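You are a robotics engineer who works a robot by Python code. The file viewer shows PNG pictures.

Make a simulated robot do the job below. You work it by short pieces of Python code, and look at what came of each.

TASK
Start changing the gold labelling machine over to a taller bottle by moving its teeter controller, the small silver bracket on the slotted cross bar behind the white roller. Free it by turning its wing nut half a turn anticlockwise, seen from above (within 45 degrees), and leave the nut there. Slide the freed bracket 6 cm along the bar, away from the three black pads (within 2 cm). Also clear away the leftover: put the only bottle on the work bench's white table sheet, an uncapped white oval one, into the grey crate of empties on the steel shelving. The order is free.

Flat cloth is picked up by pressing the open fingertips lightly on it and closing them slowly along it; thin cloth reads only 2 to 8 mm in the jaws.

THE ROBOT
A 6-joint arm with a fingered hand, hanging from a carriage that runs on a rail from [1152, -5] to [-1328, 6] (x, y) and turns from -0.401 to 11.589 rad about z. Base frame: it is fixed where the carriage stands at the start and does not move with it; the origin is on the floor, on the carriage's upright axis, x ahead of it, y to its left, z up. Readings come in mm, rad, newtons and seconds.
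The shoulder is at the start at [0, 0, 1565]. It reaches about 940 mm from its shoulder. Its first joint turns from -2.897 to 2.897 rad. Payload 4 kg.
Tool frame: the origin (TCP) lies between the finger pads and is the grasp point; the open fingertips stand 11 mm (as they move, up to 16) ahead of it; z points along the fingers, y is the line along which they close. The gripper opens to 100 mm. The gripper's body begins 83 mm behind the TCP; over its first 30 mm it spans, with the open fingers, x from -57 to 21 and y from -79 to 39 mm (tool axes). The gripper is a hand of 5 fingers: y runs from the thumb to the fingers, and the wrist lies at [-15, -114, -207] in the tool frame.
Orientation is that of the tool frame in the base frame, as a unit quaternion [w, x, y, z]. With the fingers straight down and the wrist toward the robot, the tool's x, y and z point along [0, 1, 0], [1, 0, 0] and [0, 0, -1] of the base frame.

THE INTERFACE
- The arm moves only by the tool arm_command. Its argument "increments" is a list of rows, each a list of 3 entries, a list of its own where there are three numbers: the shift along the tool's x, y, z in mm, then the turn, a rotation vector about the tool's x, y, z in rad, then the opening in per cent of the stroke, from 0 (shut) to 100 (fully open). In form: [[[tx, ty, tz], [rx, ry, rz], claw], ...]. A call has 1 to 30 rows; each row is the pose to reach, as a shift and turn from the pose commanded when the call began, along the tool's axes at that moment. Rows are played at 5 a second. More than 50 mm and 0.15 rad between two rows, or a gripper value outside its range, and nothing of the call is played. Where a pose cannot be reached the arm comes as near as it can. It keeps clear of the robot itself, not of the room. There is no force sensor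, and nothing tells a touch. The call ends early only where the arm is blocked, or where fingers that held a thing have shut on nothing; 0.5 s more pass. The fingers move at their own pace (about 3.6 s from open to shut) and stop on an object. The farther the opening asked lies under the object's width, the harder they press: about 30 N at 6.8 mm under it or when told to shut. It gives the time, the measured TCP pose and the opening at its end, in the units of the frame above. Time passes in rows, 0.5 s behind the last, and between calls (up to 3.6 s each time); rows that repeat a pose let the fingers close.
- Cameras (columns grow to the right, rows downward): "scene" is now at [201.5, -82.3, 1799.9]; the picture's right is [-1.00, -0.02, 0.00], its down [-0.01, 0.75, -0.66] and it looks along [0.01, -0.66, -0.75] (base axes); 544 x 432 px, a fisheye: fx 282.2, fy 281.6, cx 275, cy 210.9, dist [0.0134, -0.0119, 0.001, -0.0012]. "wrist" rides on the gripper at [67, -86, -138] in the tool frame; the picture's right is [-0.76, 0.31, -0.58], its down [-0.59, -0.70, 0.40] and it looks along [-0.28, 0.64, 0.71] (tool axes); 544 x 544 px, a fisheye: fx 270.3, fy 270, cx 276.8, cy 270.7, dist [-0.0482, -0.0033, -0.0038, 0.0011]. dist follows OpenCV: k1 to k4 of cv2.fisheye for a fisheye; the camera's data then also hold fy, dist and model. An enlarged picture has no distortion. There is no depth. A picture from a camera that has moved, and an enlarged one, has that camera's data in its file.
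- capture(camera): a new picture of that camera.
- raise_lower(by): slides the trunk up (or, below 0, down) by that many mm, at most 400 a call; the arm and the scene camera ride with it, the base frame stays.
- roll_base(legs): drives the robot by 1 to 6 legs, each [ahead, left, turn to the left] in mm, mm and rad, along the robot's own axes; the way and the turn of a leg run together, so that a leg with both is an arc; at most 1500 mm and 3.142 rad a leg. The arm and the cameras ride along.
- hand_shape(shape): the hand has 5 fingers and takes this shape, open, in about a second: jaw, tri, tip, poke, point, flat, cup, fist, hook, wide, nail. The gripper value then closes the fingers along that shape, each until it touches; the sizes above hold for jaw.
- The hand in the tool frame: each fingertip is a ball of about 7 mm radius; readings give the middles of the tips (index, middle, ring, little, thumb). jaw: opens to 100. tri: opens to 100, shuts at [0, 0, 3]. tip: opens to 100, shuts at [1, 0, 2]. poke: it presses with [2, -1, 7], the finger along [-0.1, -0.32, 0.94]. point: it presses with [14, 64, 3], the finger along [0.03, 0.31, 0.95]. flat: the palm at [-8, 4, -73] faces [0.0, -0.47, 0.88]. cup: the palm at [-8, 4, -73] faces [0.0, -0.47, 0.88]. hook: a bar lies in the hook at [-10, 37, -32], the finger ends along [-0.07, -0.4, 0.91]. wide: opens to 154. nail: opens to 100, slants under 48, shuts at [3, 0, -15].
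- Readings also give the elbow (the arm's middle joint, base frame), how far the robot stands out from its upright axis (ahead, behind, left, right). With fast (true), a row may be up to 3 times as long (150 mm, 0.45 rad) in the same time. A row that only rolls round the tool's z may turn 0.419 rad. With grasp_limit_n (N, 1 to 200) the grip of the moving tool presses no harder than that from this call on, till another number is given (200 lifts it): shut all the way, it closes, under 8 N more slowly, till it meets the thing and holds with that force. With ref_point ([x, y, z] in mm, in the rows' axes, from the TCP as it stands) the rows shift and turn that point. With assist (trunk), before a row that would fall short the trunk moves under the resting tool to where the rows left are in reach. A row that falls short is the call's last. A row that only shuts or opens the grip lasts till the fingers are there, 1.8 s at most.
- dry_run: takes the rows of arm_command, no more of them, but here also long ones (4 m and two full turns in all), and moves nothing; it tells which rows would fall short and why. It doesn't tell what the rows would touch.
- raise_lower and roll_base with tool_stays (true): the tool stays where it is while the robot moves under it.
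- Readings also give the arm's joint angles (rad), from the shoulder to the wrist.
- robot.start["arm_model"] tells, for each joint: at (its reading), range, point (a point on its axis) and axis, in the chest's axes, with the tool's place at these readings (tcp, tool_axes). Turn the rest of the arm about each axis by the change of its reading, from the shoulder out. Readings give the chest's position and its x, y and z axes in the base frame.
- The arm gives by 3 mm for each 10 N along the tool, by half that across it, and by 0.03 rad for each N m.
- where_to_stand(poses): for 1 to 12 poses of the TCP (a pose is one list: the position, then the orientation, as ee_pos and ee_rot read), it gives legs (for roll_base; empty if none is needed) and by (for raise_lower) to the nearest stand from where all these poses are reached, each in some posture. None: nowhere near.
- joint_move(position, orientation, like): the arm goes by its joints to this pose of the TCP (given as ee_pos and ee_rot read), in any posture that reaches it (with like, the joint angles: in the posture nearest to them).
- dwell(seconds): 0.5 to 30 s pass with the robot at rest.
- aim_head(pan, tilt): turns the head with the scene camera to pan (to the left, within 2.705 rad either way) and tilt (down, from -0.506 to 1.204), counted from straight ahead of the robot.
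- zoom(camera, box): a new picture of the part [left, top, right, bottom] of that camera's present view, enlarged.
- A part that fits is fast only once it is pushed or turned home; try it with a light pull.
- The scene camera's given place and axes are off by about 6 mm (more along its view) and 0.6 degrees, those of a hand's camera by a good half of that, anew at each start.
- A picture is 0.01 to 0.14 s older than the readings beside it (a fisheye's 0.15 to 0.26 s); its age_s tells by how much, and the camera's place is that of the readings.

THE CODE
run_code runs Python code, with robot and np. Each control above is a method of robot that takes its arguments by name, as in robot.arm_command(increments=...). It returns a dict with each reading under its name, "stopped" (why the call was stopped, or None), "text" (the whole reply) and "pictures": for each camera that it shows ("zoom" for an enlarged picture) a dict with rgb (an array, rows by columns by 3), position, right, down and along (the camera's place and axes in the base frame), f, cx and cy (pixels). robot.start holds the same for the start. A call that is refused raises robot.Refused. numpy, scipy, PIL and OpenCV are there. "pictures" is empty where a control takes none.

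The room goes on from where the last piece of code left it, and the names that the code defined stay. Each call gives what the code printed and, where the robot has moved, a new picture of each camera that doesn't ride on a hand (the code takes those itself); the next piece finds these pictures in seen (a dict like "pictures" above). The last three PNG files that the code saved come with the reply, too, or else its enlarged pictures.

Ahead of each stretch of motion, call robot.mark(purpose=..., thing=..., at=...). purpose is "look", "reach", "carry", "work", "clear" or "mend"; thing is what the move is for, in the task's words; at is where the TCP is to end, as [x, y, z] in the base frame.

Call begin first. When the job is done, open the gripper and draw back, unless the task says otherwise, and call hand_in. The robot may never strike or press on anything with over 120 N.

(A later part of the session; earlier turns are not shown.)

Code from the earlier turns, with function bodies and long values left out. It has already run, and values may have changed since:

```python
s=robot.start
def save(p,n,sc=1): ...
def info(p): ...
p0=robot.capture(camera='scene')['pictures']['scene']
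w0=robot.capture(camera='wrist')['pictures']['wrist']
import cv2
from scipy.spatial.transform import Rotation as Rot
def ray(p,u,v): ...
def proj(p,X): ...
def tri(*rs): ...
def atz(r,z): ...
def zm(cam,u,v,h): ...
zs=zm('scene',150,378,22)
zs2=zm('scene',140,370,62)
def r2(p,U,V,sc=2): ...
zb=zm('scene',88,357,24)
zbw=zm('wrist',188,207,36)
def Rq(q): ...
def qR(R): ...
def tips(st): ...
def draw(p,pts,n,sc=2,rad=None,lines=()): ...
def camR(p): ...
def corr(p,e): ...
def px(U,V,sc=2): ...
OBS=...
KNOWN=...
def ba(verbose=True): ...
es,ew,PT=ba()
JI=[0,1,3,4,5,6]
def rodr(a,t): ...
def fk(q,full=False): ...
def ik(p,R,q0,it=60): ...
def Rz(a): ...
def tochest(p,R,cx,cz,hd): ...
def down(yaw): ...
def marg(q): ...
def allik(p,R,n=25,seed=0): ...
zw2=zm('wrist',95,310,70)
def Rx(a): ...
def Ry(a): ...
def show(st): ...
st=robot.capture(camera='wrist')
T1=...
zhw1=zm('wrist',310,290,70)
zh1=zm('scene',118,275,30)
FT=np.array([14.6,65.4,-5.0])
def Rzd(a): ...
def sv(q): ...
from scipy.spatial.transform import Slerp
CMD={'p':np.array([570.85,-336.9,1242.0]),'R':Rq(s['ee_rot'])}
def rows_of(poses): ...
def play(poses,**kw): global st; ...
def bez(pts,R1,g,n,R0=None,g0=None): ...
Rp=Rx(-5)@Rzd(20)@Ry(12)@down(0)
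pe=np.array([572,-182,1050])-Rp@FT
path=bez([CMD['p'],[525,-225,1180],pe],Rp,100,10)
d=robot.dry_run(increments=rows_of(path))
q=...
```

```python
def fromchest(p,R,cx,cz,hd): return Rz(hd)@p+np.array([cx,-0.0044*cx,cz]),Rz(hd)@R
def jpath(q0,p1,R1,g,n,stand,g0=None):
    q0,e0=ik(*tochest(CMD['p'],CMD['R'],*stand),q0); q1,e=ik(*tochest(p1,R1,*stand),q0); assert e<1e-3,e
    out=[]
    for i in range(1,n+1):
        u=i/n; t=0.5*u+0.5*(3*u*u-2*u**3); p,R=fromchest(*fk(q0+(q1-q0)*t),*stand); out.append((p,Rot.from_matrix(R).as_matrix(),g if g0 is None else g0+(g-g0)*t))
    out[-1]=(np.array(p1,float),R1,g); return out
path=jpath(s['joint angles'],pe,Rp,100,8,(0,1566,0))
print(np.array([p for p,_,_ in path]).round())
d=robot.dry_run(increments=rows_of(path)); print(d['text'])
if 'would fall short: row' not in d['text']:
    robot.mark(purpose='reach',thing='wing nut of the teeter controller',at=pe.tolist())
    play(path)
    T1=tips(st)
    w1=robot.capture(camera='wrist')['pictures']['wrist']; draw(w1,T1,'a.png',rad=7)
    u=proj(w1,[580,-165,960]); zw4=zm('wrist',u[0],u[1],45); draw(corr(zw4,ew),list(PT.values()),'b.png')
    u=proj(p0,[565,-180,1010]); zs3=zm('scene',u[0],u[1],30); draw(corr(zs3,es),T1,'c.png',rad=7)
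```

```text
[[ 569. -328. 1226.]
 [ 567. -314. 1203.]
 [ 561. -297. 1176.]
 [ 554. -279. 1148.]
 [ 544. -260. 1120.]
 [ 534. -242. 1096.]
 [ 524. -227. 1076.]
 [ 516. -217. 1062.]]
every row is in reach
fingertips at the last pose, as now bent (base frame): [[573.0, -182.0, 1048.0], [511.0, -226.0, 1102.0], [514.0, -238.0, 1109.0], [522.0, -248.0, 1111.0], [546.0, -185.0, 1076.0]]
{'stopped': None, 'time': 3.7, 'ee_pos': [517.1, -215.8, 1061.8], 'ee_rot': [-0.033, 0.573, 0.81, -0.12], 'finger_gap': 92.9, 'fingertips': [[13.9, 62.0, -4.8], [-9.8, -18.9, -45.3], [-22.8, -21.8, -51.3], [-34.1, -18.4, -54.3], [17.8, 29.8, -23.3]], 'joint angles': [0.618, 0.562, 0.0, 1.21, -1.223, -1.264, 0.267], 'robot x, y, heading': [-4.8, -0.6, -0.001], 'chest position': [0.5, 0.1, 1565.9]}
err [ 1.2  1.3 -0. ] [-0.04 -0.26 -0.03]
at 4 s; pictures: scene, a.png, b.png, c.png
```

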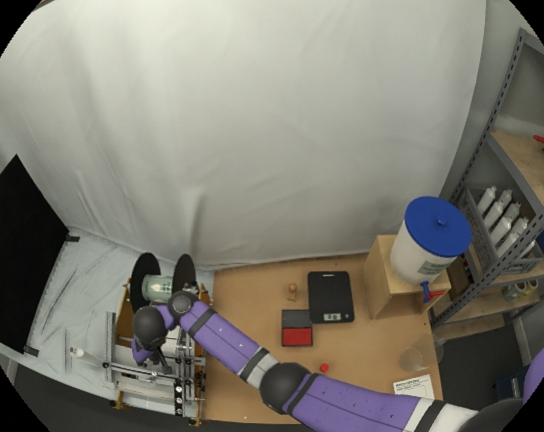

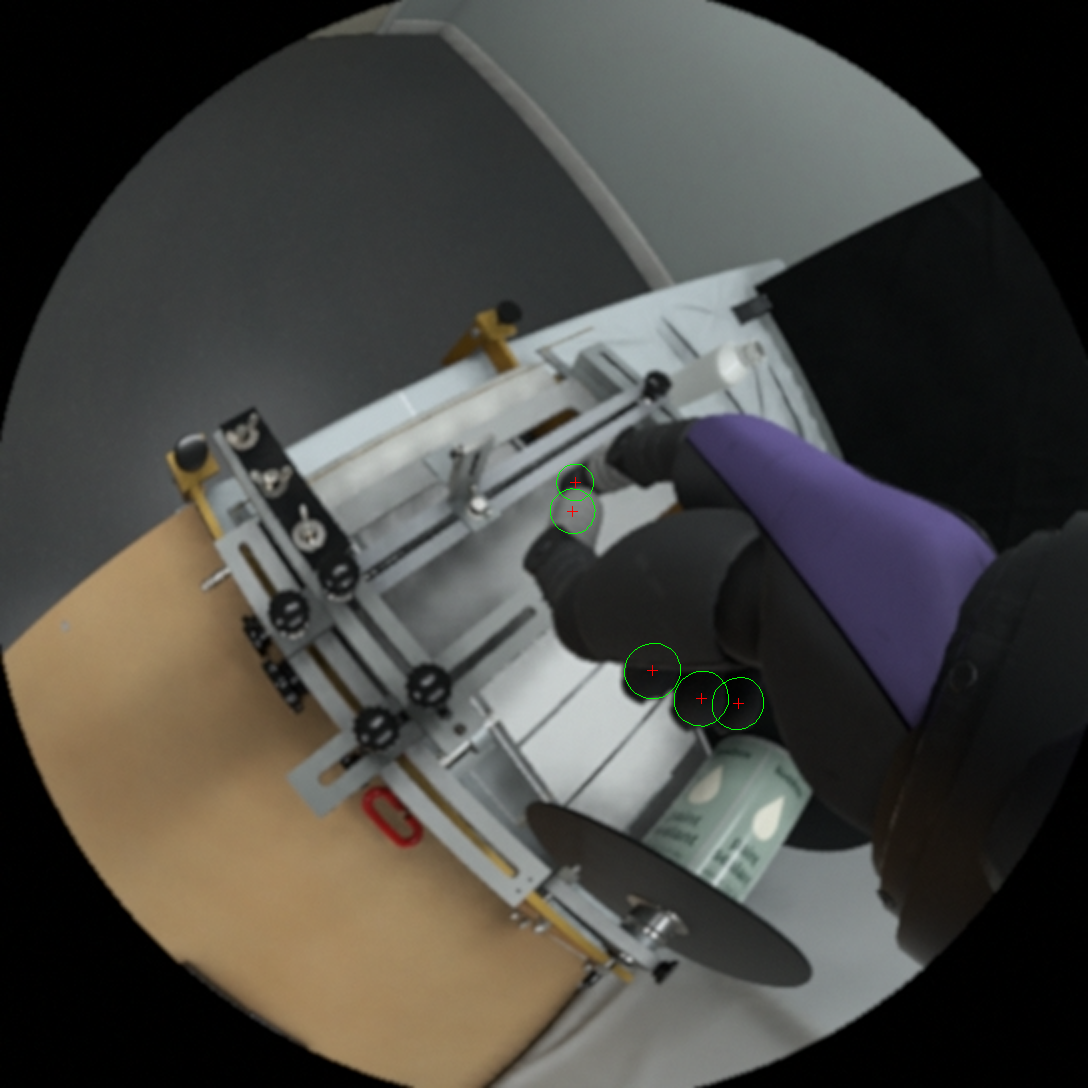

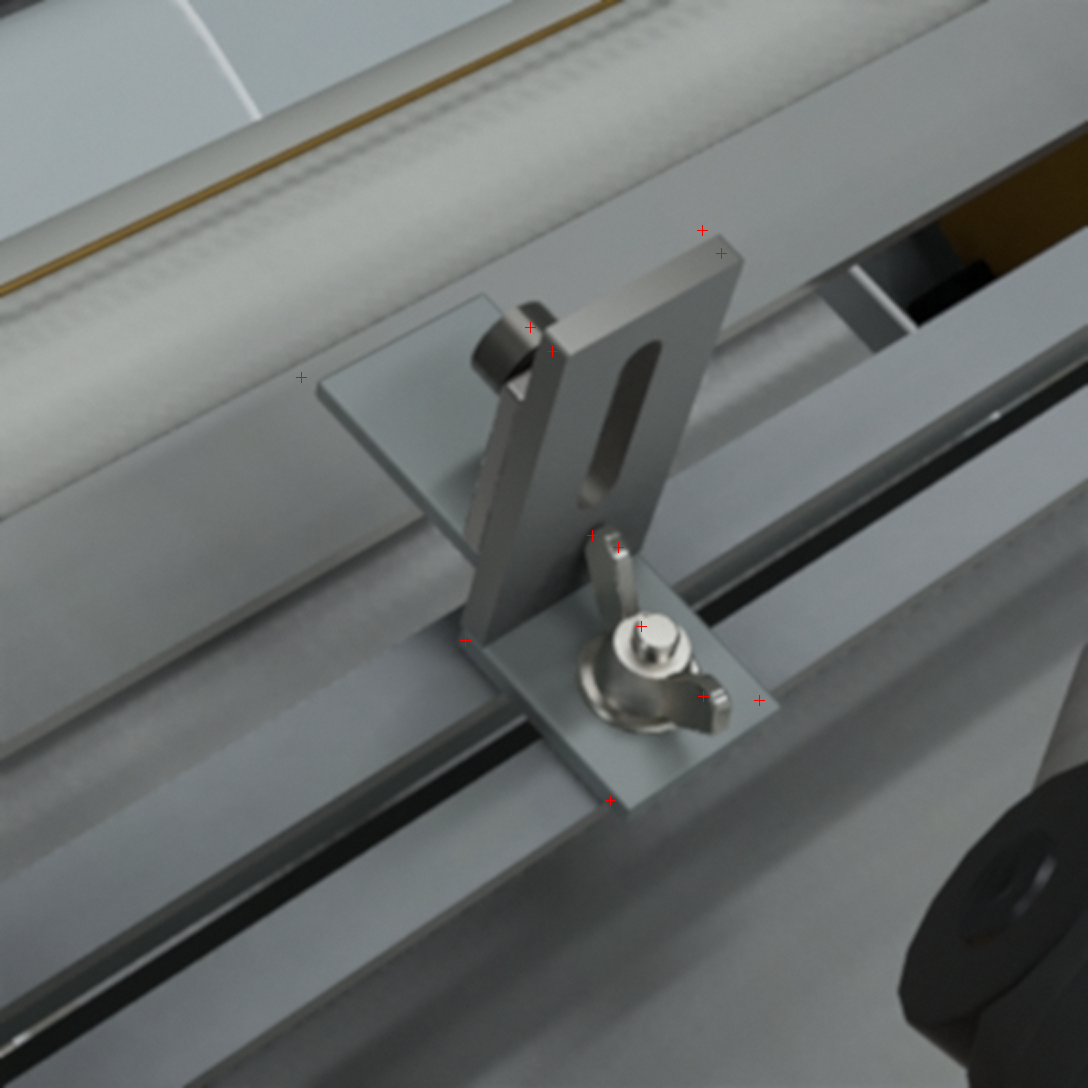

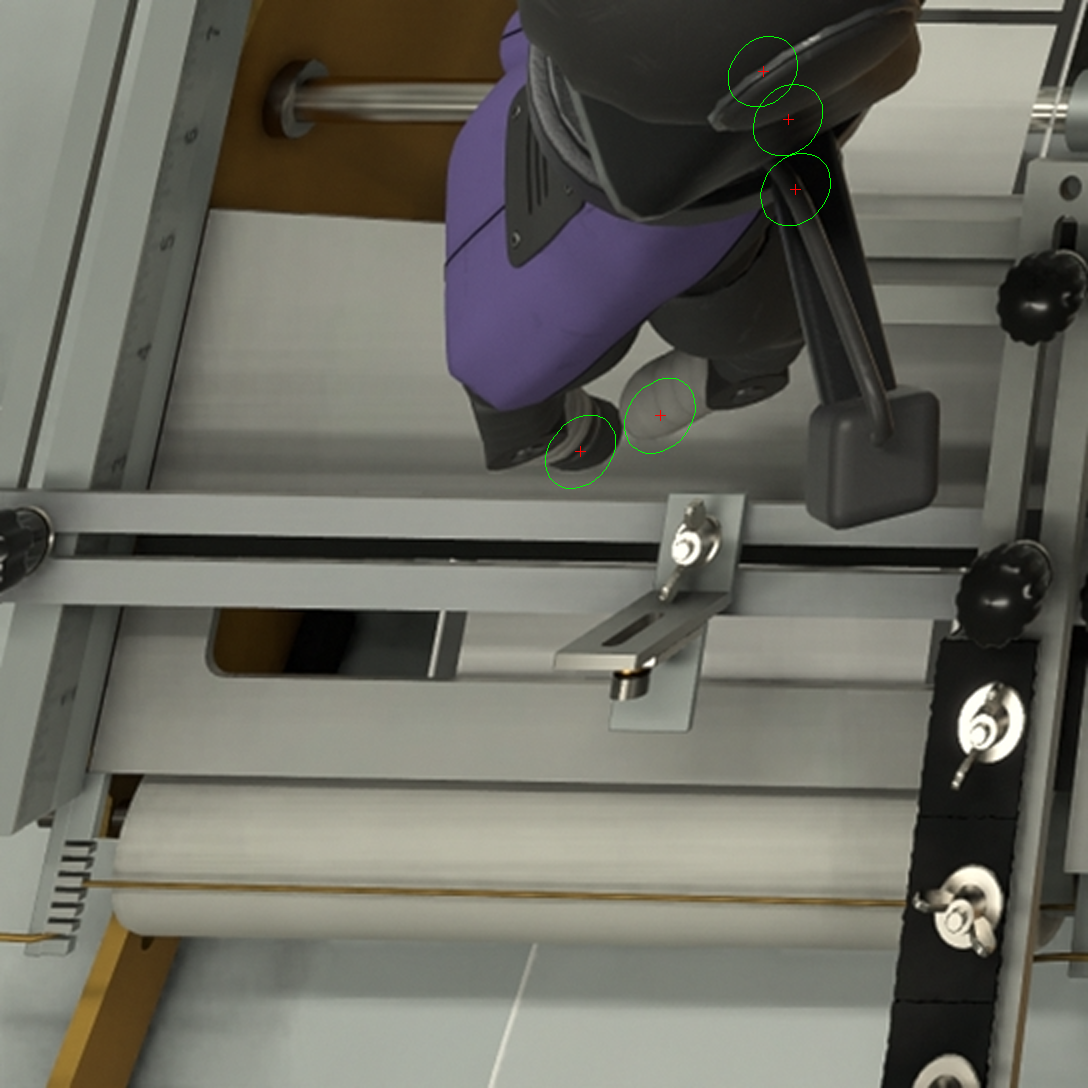

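```python
u=proj(w1,[580,-165,960]); zw5=zm('wrist',u[0],u[1],45); print(info(zw4)); print(info(zw5))
print(cv2.phaseCorrelate(np.float32(zw4['rgb'][...,1]),np.float32(zw5['rgb'][...,1])))
zw6=zm('wrist',292,250,30); draw(corr(zw6,ew),T1,'a.png',rad=7)
zbw2=zm('wrist',350,186,38); save(zbw2,'b.png',2)
zw7=zm('wrist',240,250,14); save(zw7,'c.png',2)
```

```text
{'position': array([ 441. , -161.8, 1208.6]), 'right': array([ 0.6502, -0.5218,  0.5524]), 'down': array([-0.5219, -0.8349, -0.1745]), 'along': array([ 0.5522, -0.1748, -0.8152]), 'f': 1522.7, 'cx': 536.8, 'cy': 429.2, 'age_s': 0.177}
{'position': array([ 441. , -161.8, 1208.6]), 'right': array([ 0.6502, -0.5218,  0.5524]), 'down': array([-0.5219, -0.8349, -0.1745]), 'along': array([ 0.5522, -0.1748, -0.8152]), 'f': 1522.7, 'cx': 536.8, 'cy': 429.2, 'age_s': 0.177}
((0.0023262284032057323, 0.007687752087861099), 1.058861289633277)
at 4 s; pictures: a.png, b.png, c.png
```

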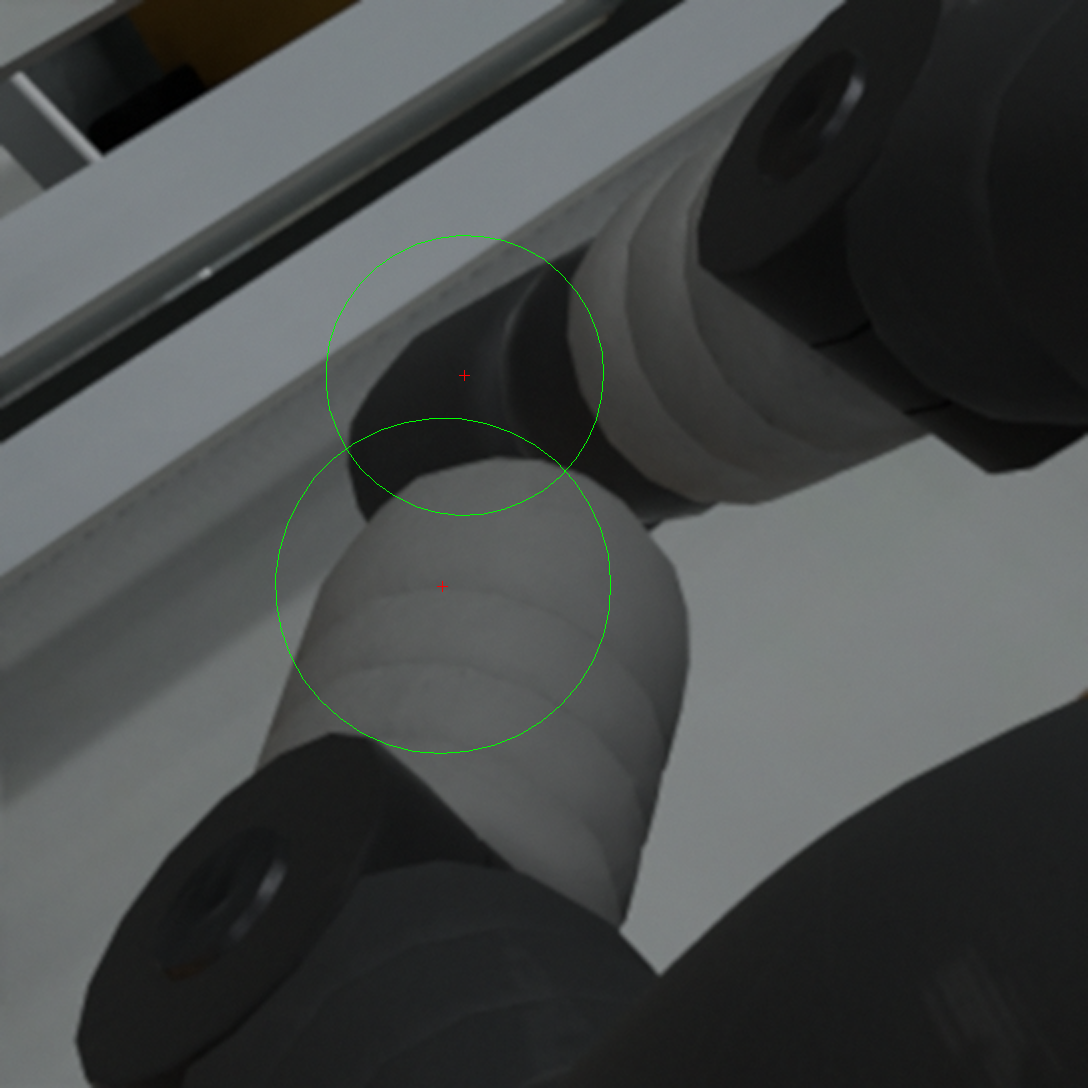

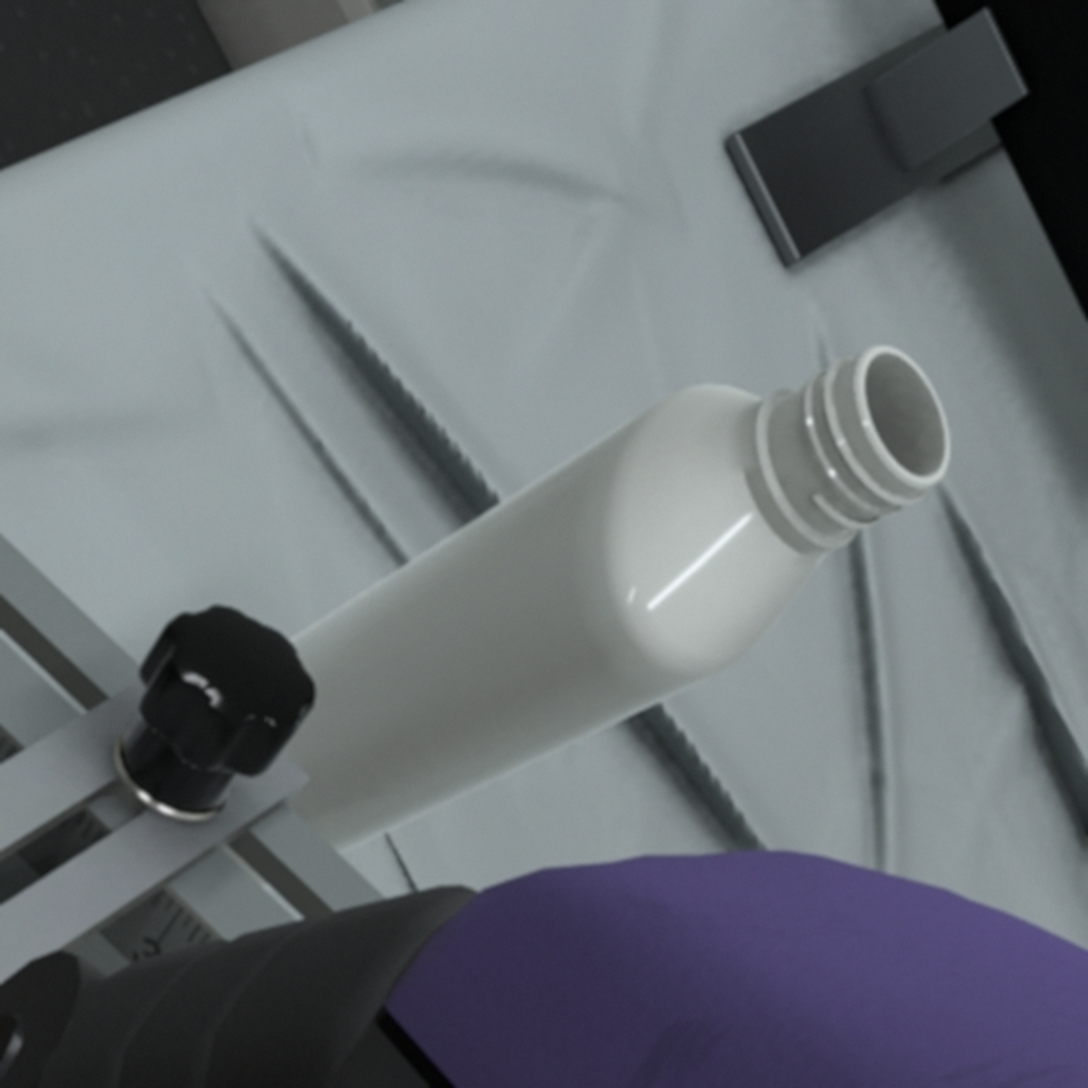

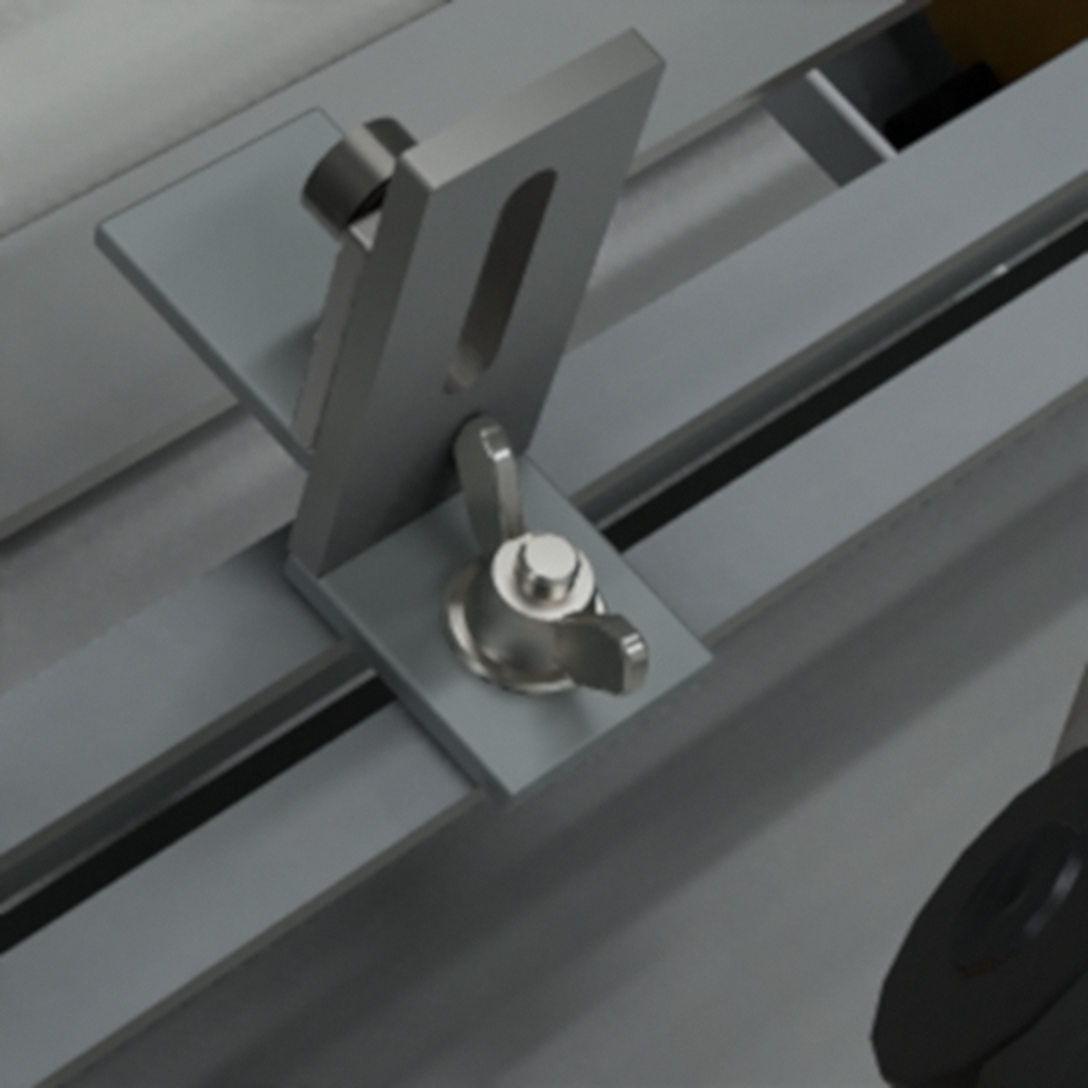

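```python
G={'bolt':(550,556),'pl+x':(712,657),'pl-x':(512,792),'top+x-y':(664,63),'top-x-y':(436,188),'top+x+y':(634,29),'top-x+y':(402,155),'ub+x':(524,452),'ub-x':(320,577),'w-y':(632,642),'w+y':(493,440),'foot-x':(98,226)}
for k,v in G.items(): OBS.append((k,'w',zw7,px(*v)))
OBS+=[('mouth','w',zbw2,px(903,416)),('barend','w',zbw2,px(305,776)),
('crease','w',zbw2,px(256,228)),('crease','w',zbw,px(449,203)),('crease','s',zb,px(87,912)),
('glint','w',zw7,px(1001,270)),('glint','s',zs,px(366,416))]
OBS=[o for o in OBS if o[0]!='glint']
KNOWN+=[('w',zw6,px(488,455),T1[0]),('w',zw6,px(505,635),T1[4]),('s',zs3,px(587,437),T1[0]),('s',zs3,px(657,402),T1[4])]
es,ew,PT=ba()
K_=KNOWN; KNOWN=[]; _=ba(); KNOWN=K_
zs4=zm('scene',150,366,12); draw(corr(zs4,es),T1,'a.png',rad=7)
zw8=zm('wrist',345,345,42); draw(corr(zw8,ew),T1,'b.png',rad=7)
zw9=zm('wrist',165,300,100); save(zw9,'c.png',2)
```

```text
es [-0.0005 -0.0035  0.0148 -2.6579 -1.1875 -3.0586] ew [ 0.0015 -0.0029 -0.0064 -0.5079  0.9084 -5.7608]
barend [ 770.1 -183.9  959.8] [0.3, 0.5, 0.3]
bolt [ 576.5 -172.   967.9] [0.1, 0.1, 0.1]
crease [1038.6  -94.9  811.2] [0.6, 0.6, 0.6]
foot-x [ 567.3 -136.9  955.7] [0.4, 0.4, 0.2]
mouth [ 891.9 -187.3  987.5] [0.6, 0.5, 0.3]
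pl+x [ 586.2 -184.4  962.7] [0.3, 0.1, 0.1]
pl-x [ 567.2 -184.2  962. ] [0.4, 0.3, 0.2]
top+x+y [ 586.7 -145.8  995.1] [0.1, 0.2, 0.2]
top+x-y [ 586.5 -148.5  996.3] [0.3, 0.3, 0.2]
top-x+y [ 567.1 -145.7  995.3] [0.3, 0.0, 0.1]
top-x-y [ 566.9 -148.4  996.9] [0.3, 0.1, 0.1]
ub+x [ 586.4 -165.2  955.4] [0.4, 0.1, 0.2]
ub-x [ 566.7 -164.9  956.2] [0.6, 0.1, 0.2]
w+y [ 578.1 -163.1  967. ] [0.6, 0.3, 0.3]
w-y [ 574.9 -179.8  973.5] [0.8, 0.1, 0.2]
known [1.  0.5 2.3 1.1 1.6 2.1 1.7 1.8 1.6]
es [ 0.0007 -0.0042  0.0129 -5.9544 -1.2946 -0.5998] ew [ 0.0012 -0.0046 -0.0053  1.1914  1.1042 -0.9033]
barend [ 774.3 -185.7  955.7] [0.4, 0.5, 0.3]
bolt [ 579.9 -173.7  964.5] [0.3, 0.1, 0.1]
crease [1043.4  -96.4  806.4] [0.4, 0.4, 0.3]
foot-x [ 570.6 -138.7  952.7] [0.4, 0.3, 0.1]
mouth [ 896.8 -189.2  983.1] [0.9, 0.4, 0.2]
pl+x [ 589.7 -186.2  959.2] [0.1, 0.0, 0.1]
pl-x [ 570.7 -186.   958.6] [0.2, 0.2, 0.1]
top+x+y [ 590.2 -147.6  991.9] [0.1, 0.2, 0.1]
top+x-y [ 590.  -150.3  993. ] [0.2, 0.3, 0.2]
top-x+y [ 570.5 -147.5  992.1] [0.3, 0.0, 0.0]
top-x-y [ 570.3 -150.2  993.7] [0.1, 0.0, 0.0]
ub+x [ 589.8 -166.9  952. ] [0.1, 0.1, 0.1]
ub-x [ 570.1 -166.7  952.9] [0.4, 0.1, 0.1]
w+y [ 581.5 -164.9  963.7] [0.3, 0.2, 0.2]
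w-y [ 578.3 -181.6  970.1] [0.9, 0.1, 0.3]
known []
at 4 s; pictures: a.png, b.png, c.png
```

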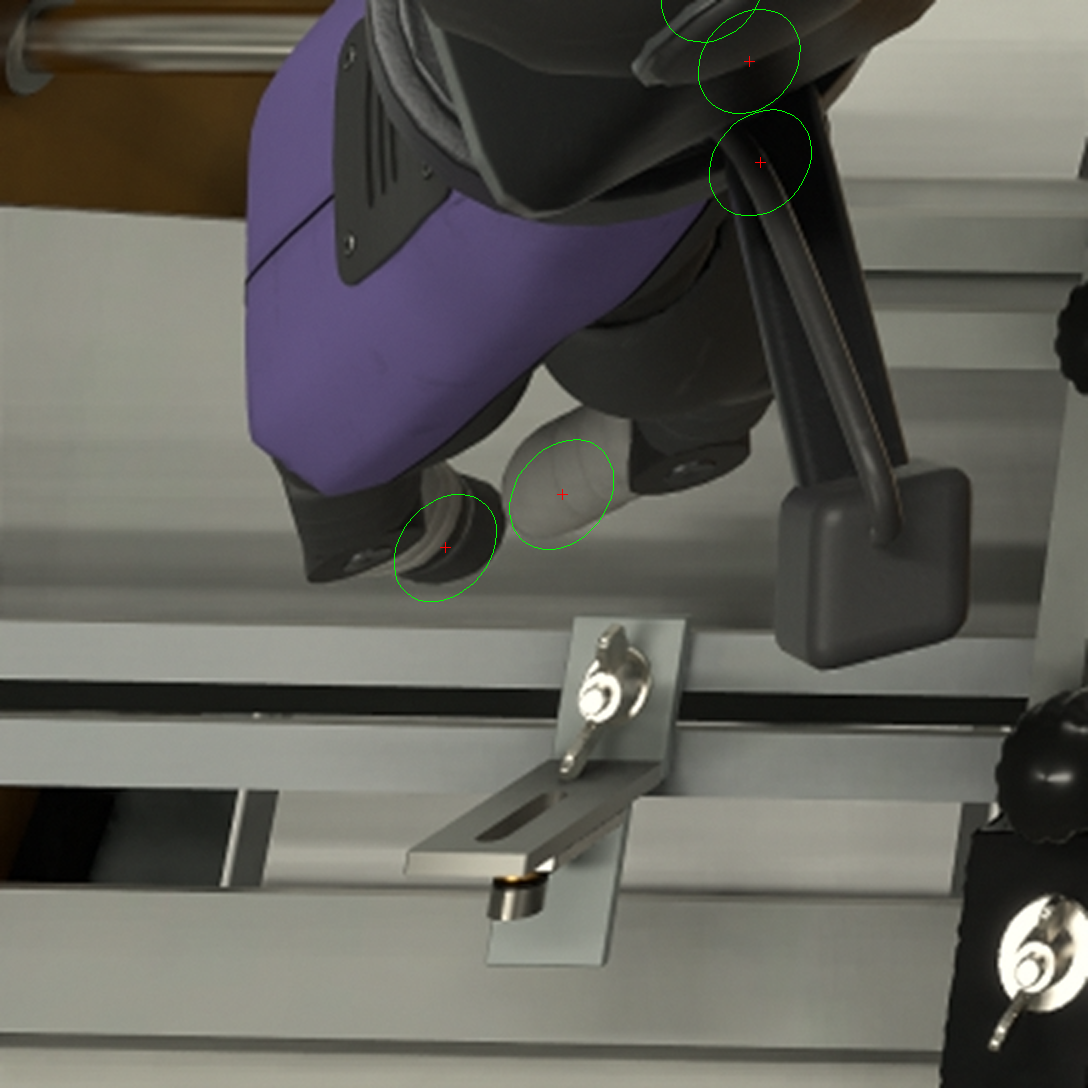

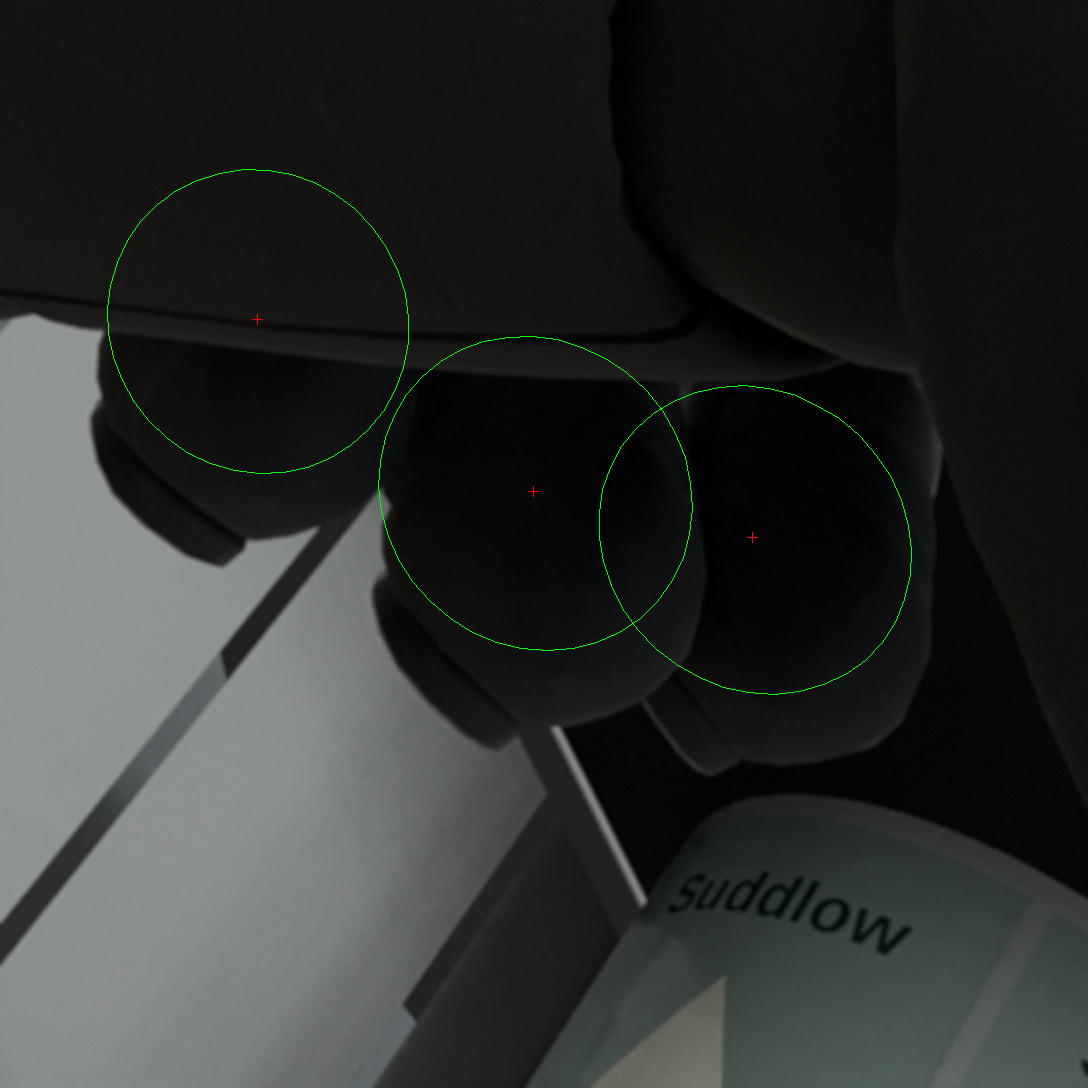

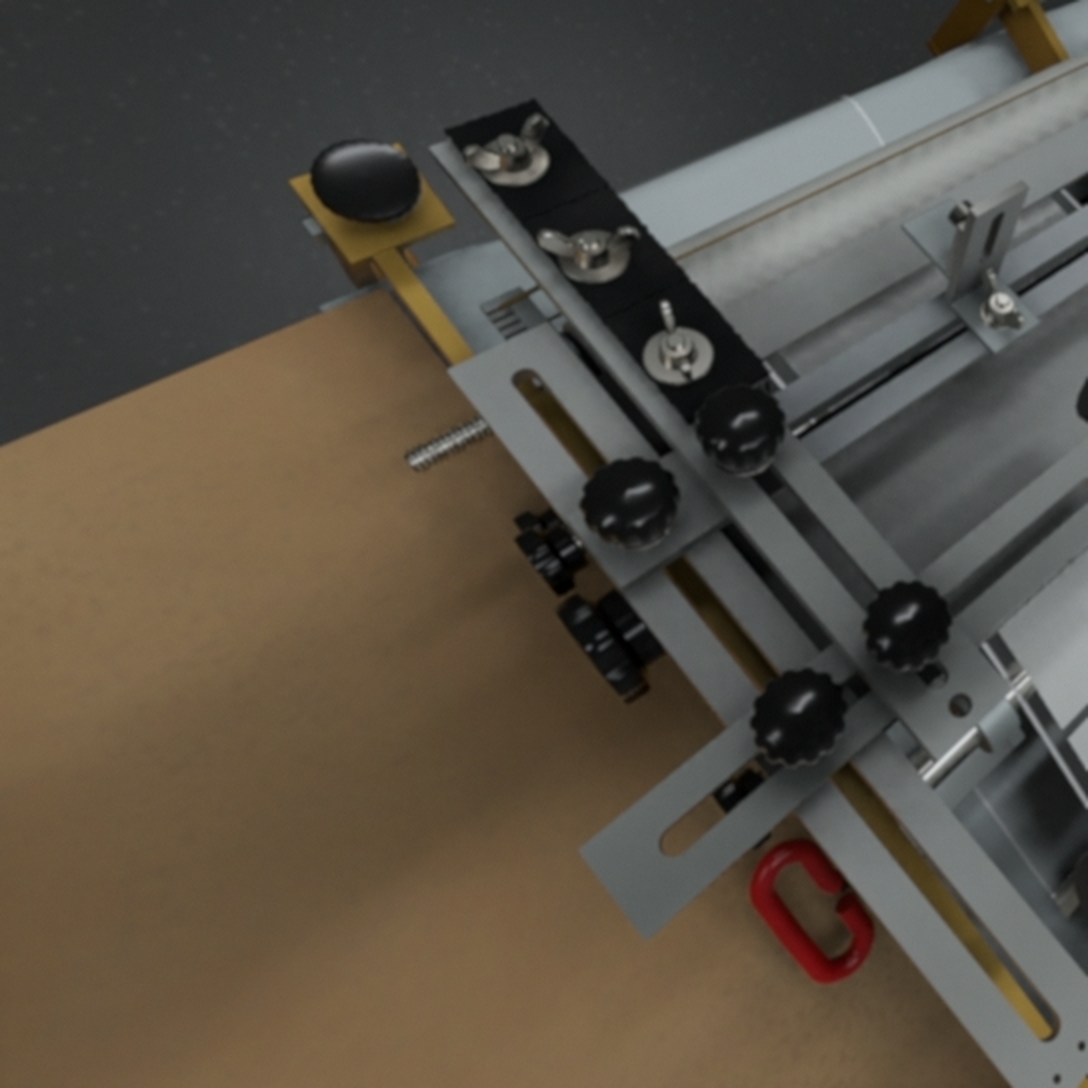

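```python
KNOWN=KNOWN[:5]
OBS+=[('knobA','w',zw9,px(738,428)),('knobA','w',zw2,px(480,590)),('knobA','s',zs2,px(902,412)),
('knobB','w',zw9,px(908,625)),('knobB','w',zw2,px(657,672)),('knobB','s',zs2,px(918,289)),
('holeB','w',zw9,px(959,705)),('holeB','w',zw2,px(744,709)),('holeB','s',zs2,px(932,239)),
('cornC','w',zw9,px(648,938)),('cornC','w',zw2,px(487,976)),('cornC','s',zs2,px(1053,257)),
('cornD','w',zw9,px(580,851)),('cornD','w',zw2,px(411,940)),('cornD','s',zs2,px(1051,299)),
('holeS','w',zw2,px(878,490)),('holeS','s',zs2,px(805,272)),
('padc','w',zw9,px(534,99)),('padc','w',zw2,px(238,407)),('padc','s',zs2,px(847,659))]
es,ew,PT=ba()
```

```text
es [ 0.0018 -0.0044  0.0128 -4.7456 -0.4277  0.504 ] ew [ 0.0004 -0.0053 -0.0059  1.1113  1.9643 -1.4468]
barend [ 771.8 -186.3  956.6] [0.4, 0.4, 0.3]
bolt [ 578.  -174.4  965.8] [0.4, 0.1, 0.1]
cornC [ 417.3 -242.7  984.3] [0.3, 0.7, 0.8]
cornD [ 417.2 -221.4  976.3] [0.1, 0.1, 0.3]
crease [1040.3  -97.3  807.2] [0.3, 0.4, 0.6]
foot-x [ 568.8 -139.5  954.1] [0.8, 0.3, 0.1]
holeB [ 492.2 -249.4  992.5] [0.2, 0.1, 1.1]
holeS [ 570.9 -233.6  982.1] [0.0, 0.1]
knobA [ 491.8 -165.   975.6] [0.4, 0.2, 1.2]
knobB [ 491.2 -223.  1000.9] [0.3, 0.2, 1.1]
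mouth [ 894.2 -189.8  983.6] [0.9, 0.4, 0.2]
padc [510.1 -58.3 922.3] [0.3, 0.3, 0.3]
pl+x [ 587.8 -186.8  960.5] [0.2, 0.0, 0.0]
pl-x [ 568.8 -186.7  960. ] [0.5, 0.2, 0.0]
top+x+y [ 588.3 -148.3  993.1] [0.3, 0.2, 0.1]
top+x-y [ 588.1 -151.1  994.2] [0.5, 0.3, 0.2]
top-x+y [ 568.7 -148.2  993.4] [0.1, 0.0, 0.0]
top-x-y [ 568.5 -151.   994.9] [0.3, 0.0, 0.1]
ub+x [ 587.8 -167.6  953.4] [0.3, 0.0, 0.1]
ub-x [ 568.2 -167.4  954.4] [0.3, 0.1, 0.1]
w+y [ 579.6 -165.6  965.1] [0.6, 0.2, 0.1]
w-y [ 576.5 -182.2  971.4] [1.2, 0.1, 0.3]
known [0.7 0.6 0.5 0.4 0.5]
at 4 s; pictures: none, as the robot has not moved
```

```python
th=np.radians(21.5); nA=np.array([0,np.sin(th),np.cos(th)]); tA=np.array([0,np.cos(th),-np.sin(th)]); aA=np.array([1.,0,0])
LB=np.array([aA,tA,nA]).T
O=PT['bolt']-9.8*nA
def L(a,t,n): return O+LB@np.array([a,t,n])
def Lp(r,phi,n): return L(r*np.cos(np.radians(phi)),r*np.sin(np.radians(phi)),n)
def toL(X): return LB.T@(np.array(X)-O)
for k in G: print(k,toL(PT[k]).round(1))
FT=np.array([13.9,62.0,-4.5])
Rp=Rx(-12)@Rzd(20)@Ry(14)@down(0)
pe=Lp(15.5,198,19)-Rp@FT
path=bez([CMD['p'],pe+[0,2,35],pe],Rp,100,7)
d=robot.dry_run(increments=rows_of(path)); print(d['text'])
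def look(tag='',h=16):
    global T1,zwn,zsn
    T1=tips(st)
    w=robot.capture(camera='wrist')['pictures']['wrist']
    c=(T1[0]+L(0,3,12))/2
    u=proj(corr(w,ew),c); zwn=zm('wrist',u[0],u[1],h); draw(corr(zwn,ew),[T1[0]],'a.png',rad=7)
    sc=robot.capture(camera='scene')['pictures']['scene']
    u=proj(corr(sc,es),c); zsn=zm('scene',u[0],u[1],10); draw(corr(zsn,es),[T1[0]],'b.png',rad=7)
    print('tip local',toL(T1[0]).round(1))
if 'every row is in reach' in d['text']:
    robot.mark(purpose='reach',thing='wing nut of the teeter controller',at=pe.tolist())
    play(path); look()
```

```text
bolt [ 0.  -0.   9.8]
pl+x [ 9.7 -9.6  0.3]
pl-x [-9.2 -9.2 -0.2]
top+x-y [10.  11.3 44.8]
top-x-y [-9.5 11.1 45.5]
top+x+y [10.2 14.3 44.7]
top-x+y [-9.3 14.3 45. ]
ub+x [ 9.8 10.9  0.7]
ub-x [-9.8 10.7  1.7]
w-y [-1.5 -9.3 12.1]
w+y [ 1.5  8.5 12.3]
foot-x [-9.3 36.8 11.7]
every row is in reach
fingertips at the last pose, as now bent (base frame): [[564.0, -175.0, 974.0], [508.0, -208.0, 1042.0], [511.0, -219.0, 1051.0], [518.0, -227.0, 1055.0], [538.0, -175.0, 1002.0]]
{'stopped': None, 'time': 5.5, 'ee_pos': [510.5, -206.9, 992.0], 'ee_rot': [-0.01, 0.573, 0.799, -0.183], 'finger_gap': 92.9, 'fingertips': [[13.9, 62.0, -4.8], [-9.8, -18.9, -45.3], [-22.8, -21.8, -51.3], [-34.1, -18.4, -54.3], [17.8, 29.8, -23.3]], 'joint angles': [0.456, 0.38, 0.0, 1.267, -0.363, -1.262, -0.476], 'robot x, y, heading': [-4.8, -0.6, -0.001], 'chest position': [0.4, 0.1, 1565.9]}
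err [-0.  -0.4 -1.6] [ 0.13 -0.07  0.1 ]
tip local [-14.7  -4.5  17.8]
at 6 s; pictures: scene, a.png, b.png
```

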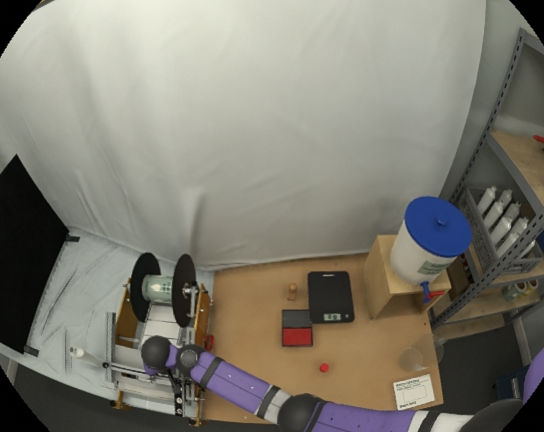

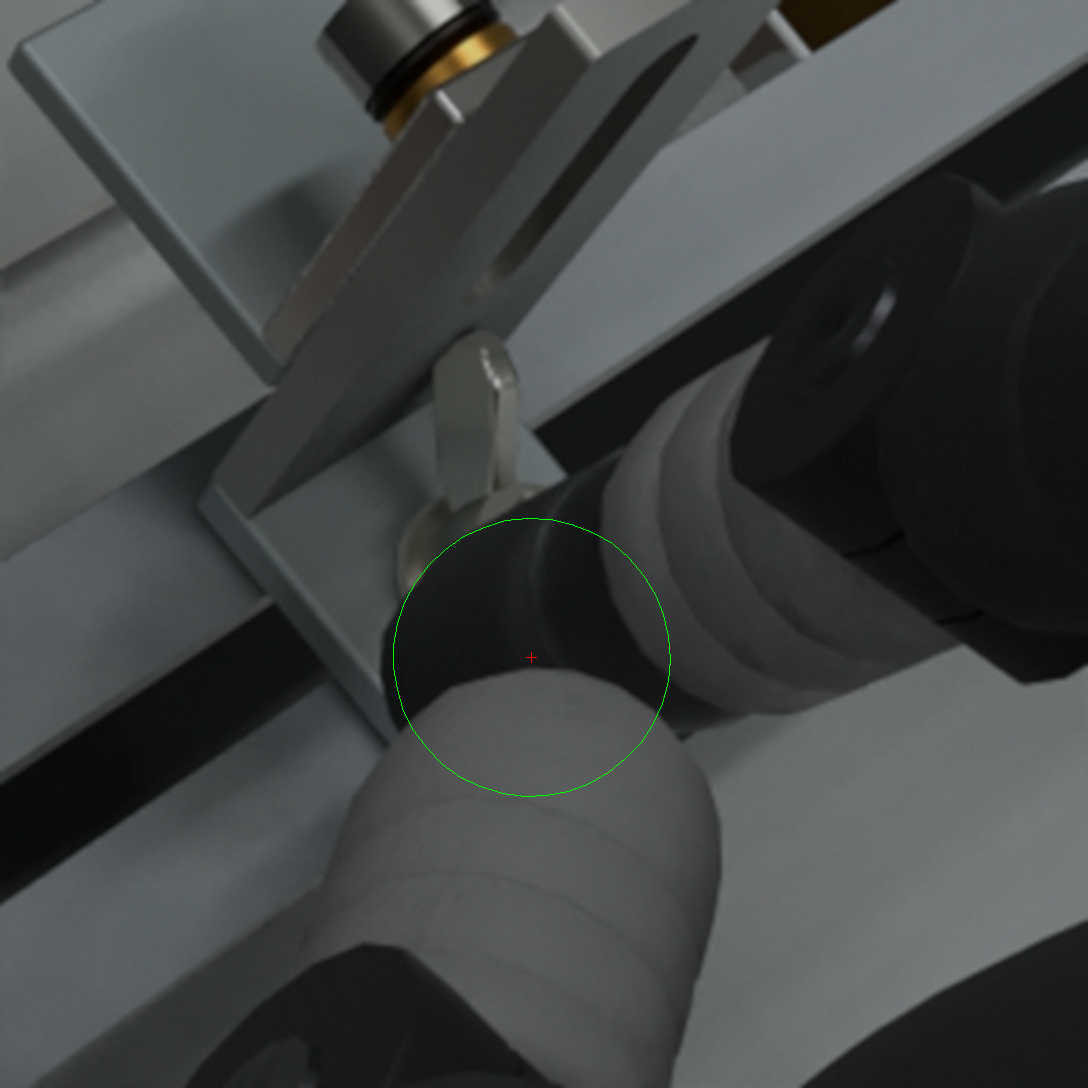

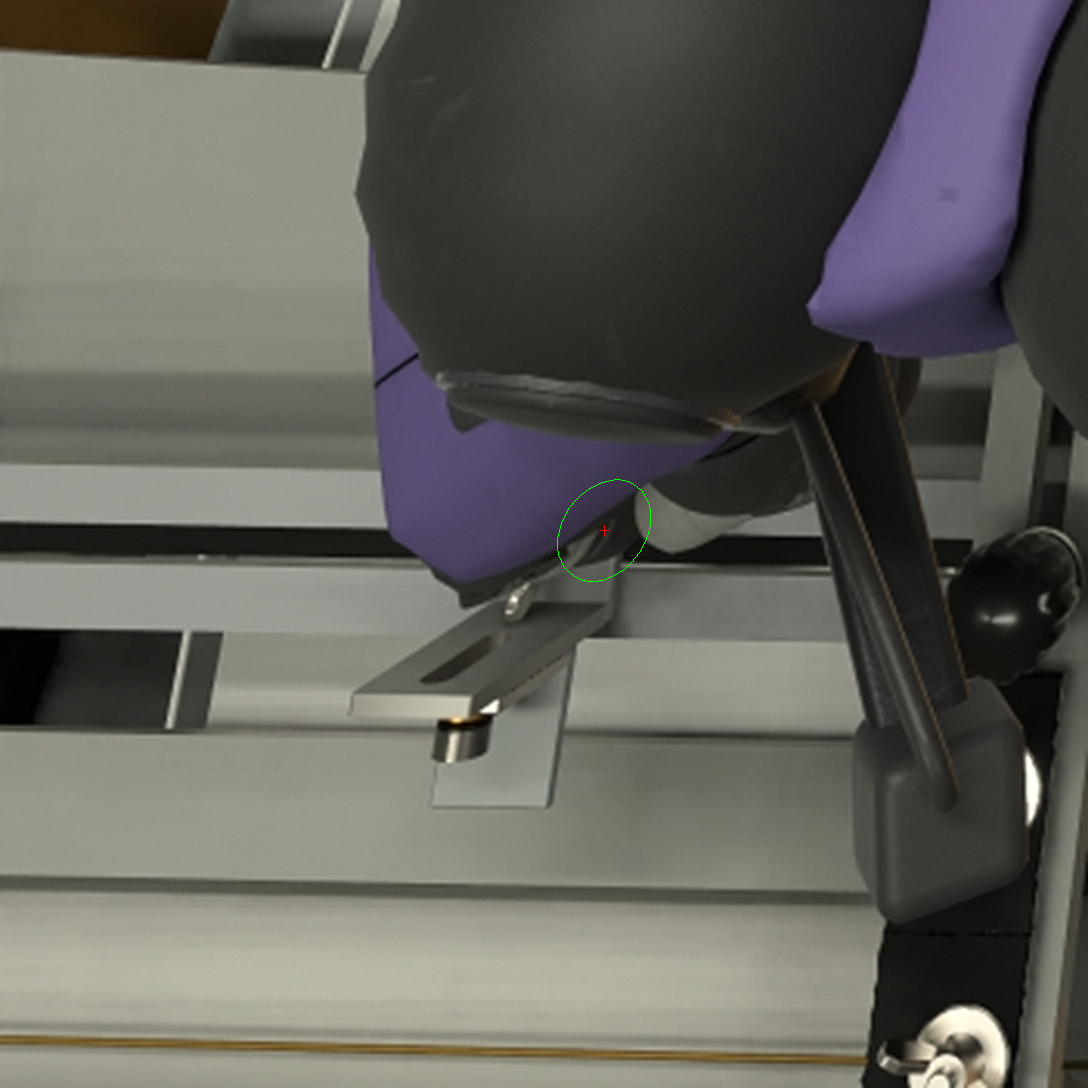

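```python
def model(psi,da=0):
    ln=[]
    def poly(pp,closed=True):
        pp=[L(a+da,t,n) for a,t,n in pp]
        for i in range(len(pp)-(0 if closed else 1)): ln.append((pp[i],pp[(i+1)%len(pp)]))
    poly([(-9.7,-9.4,0.3),(9.7,-9.4,0.3),(9.7,10.8,0.8),(-9.7,10.8,0.8)])
    poly([(-9.7,10.8,0.8),(9.7,10.8,0.8),(9.9,11.2,45),(-9.5,11.2,45)])
    poly([(0,0,0),(0,0,9.8)],False)
    for k in (0,180):
        c,s_=np.cos(np.radians(psi+k)),np.sin(np.radians(psi+k))
        poly([(r*c,r*s_,n) for r,n in ((3.6,7.6),(8,11.8),(9.1,12.2),(10.4,11),(10.3,8.5),(4.5,2.5))],False)
    return ln
zwA=zwn
for k,v in {'ub-x':(251,514),'foot-x':(22,50),'top-x+y':(556,8),'top-x-y':(598,55),'w+y':(492,365)}.items():
    print(k,((proj(corr(zwA,ew),PT[k])+.5)*2-.5).round(),v)
draw(corr(zwA,ew),[T1[0]],'a.png',rad=7,lines=model(79.5))
draw(corr(zw7,ew),[],'b.png',lines=model(79.5))
w=robot.capture(camera='wrist')['pictures']['wrist']; save(w,'c.png',2)
```

```text
ub-x [290. 529.] (251, 514)
foot-x [57. 57.] (22, 50)
top-x+y [601.  26.] (556, 8)
top-x-y [646.  74.] (598, 55)
w+y [532. 374.] (492, 365)
at 6 s; pictures: a.png, b.png, c.png
```

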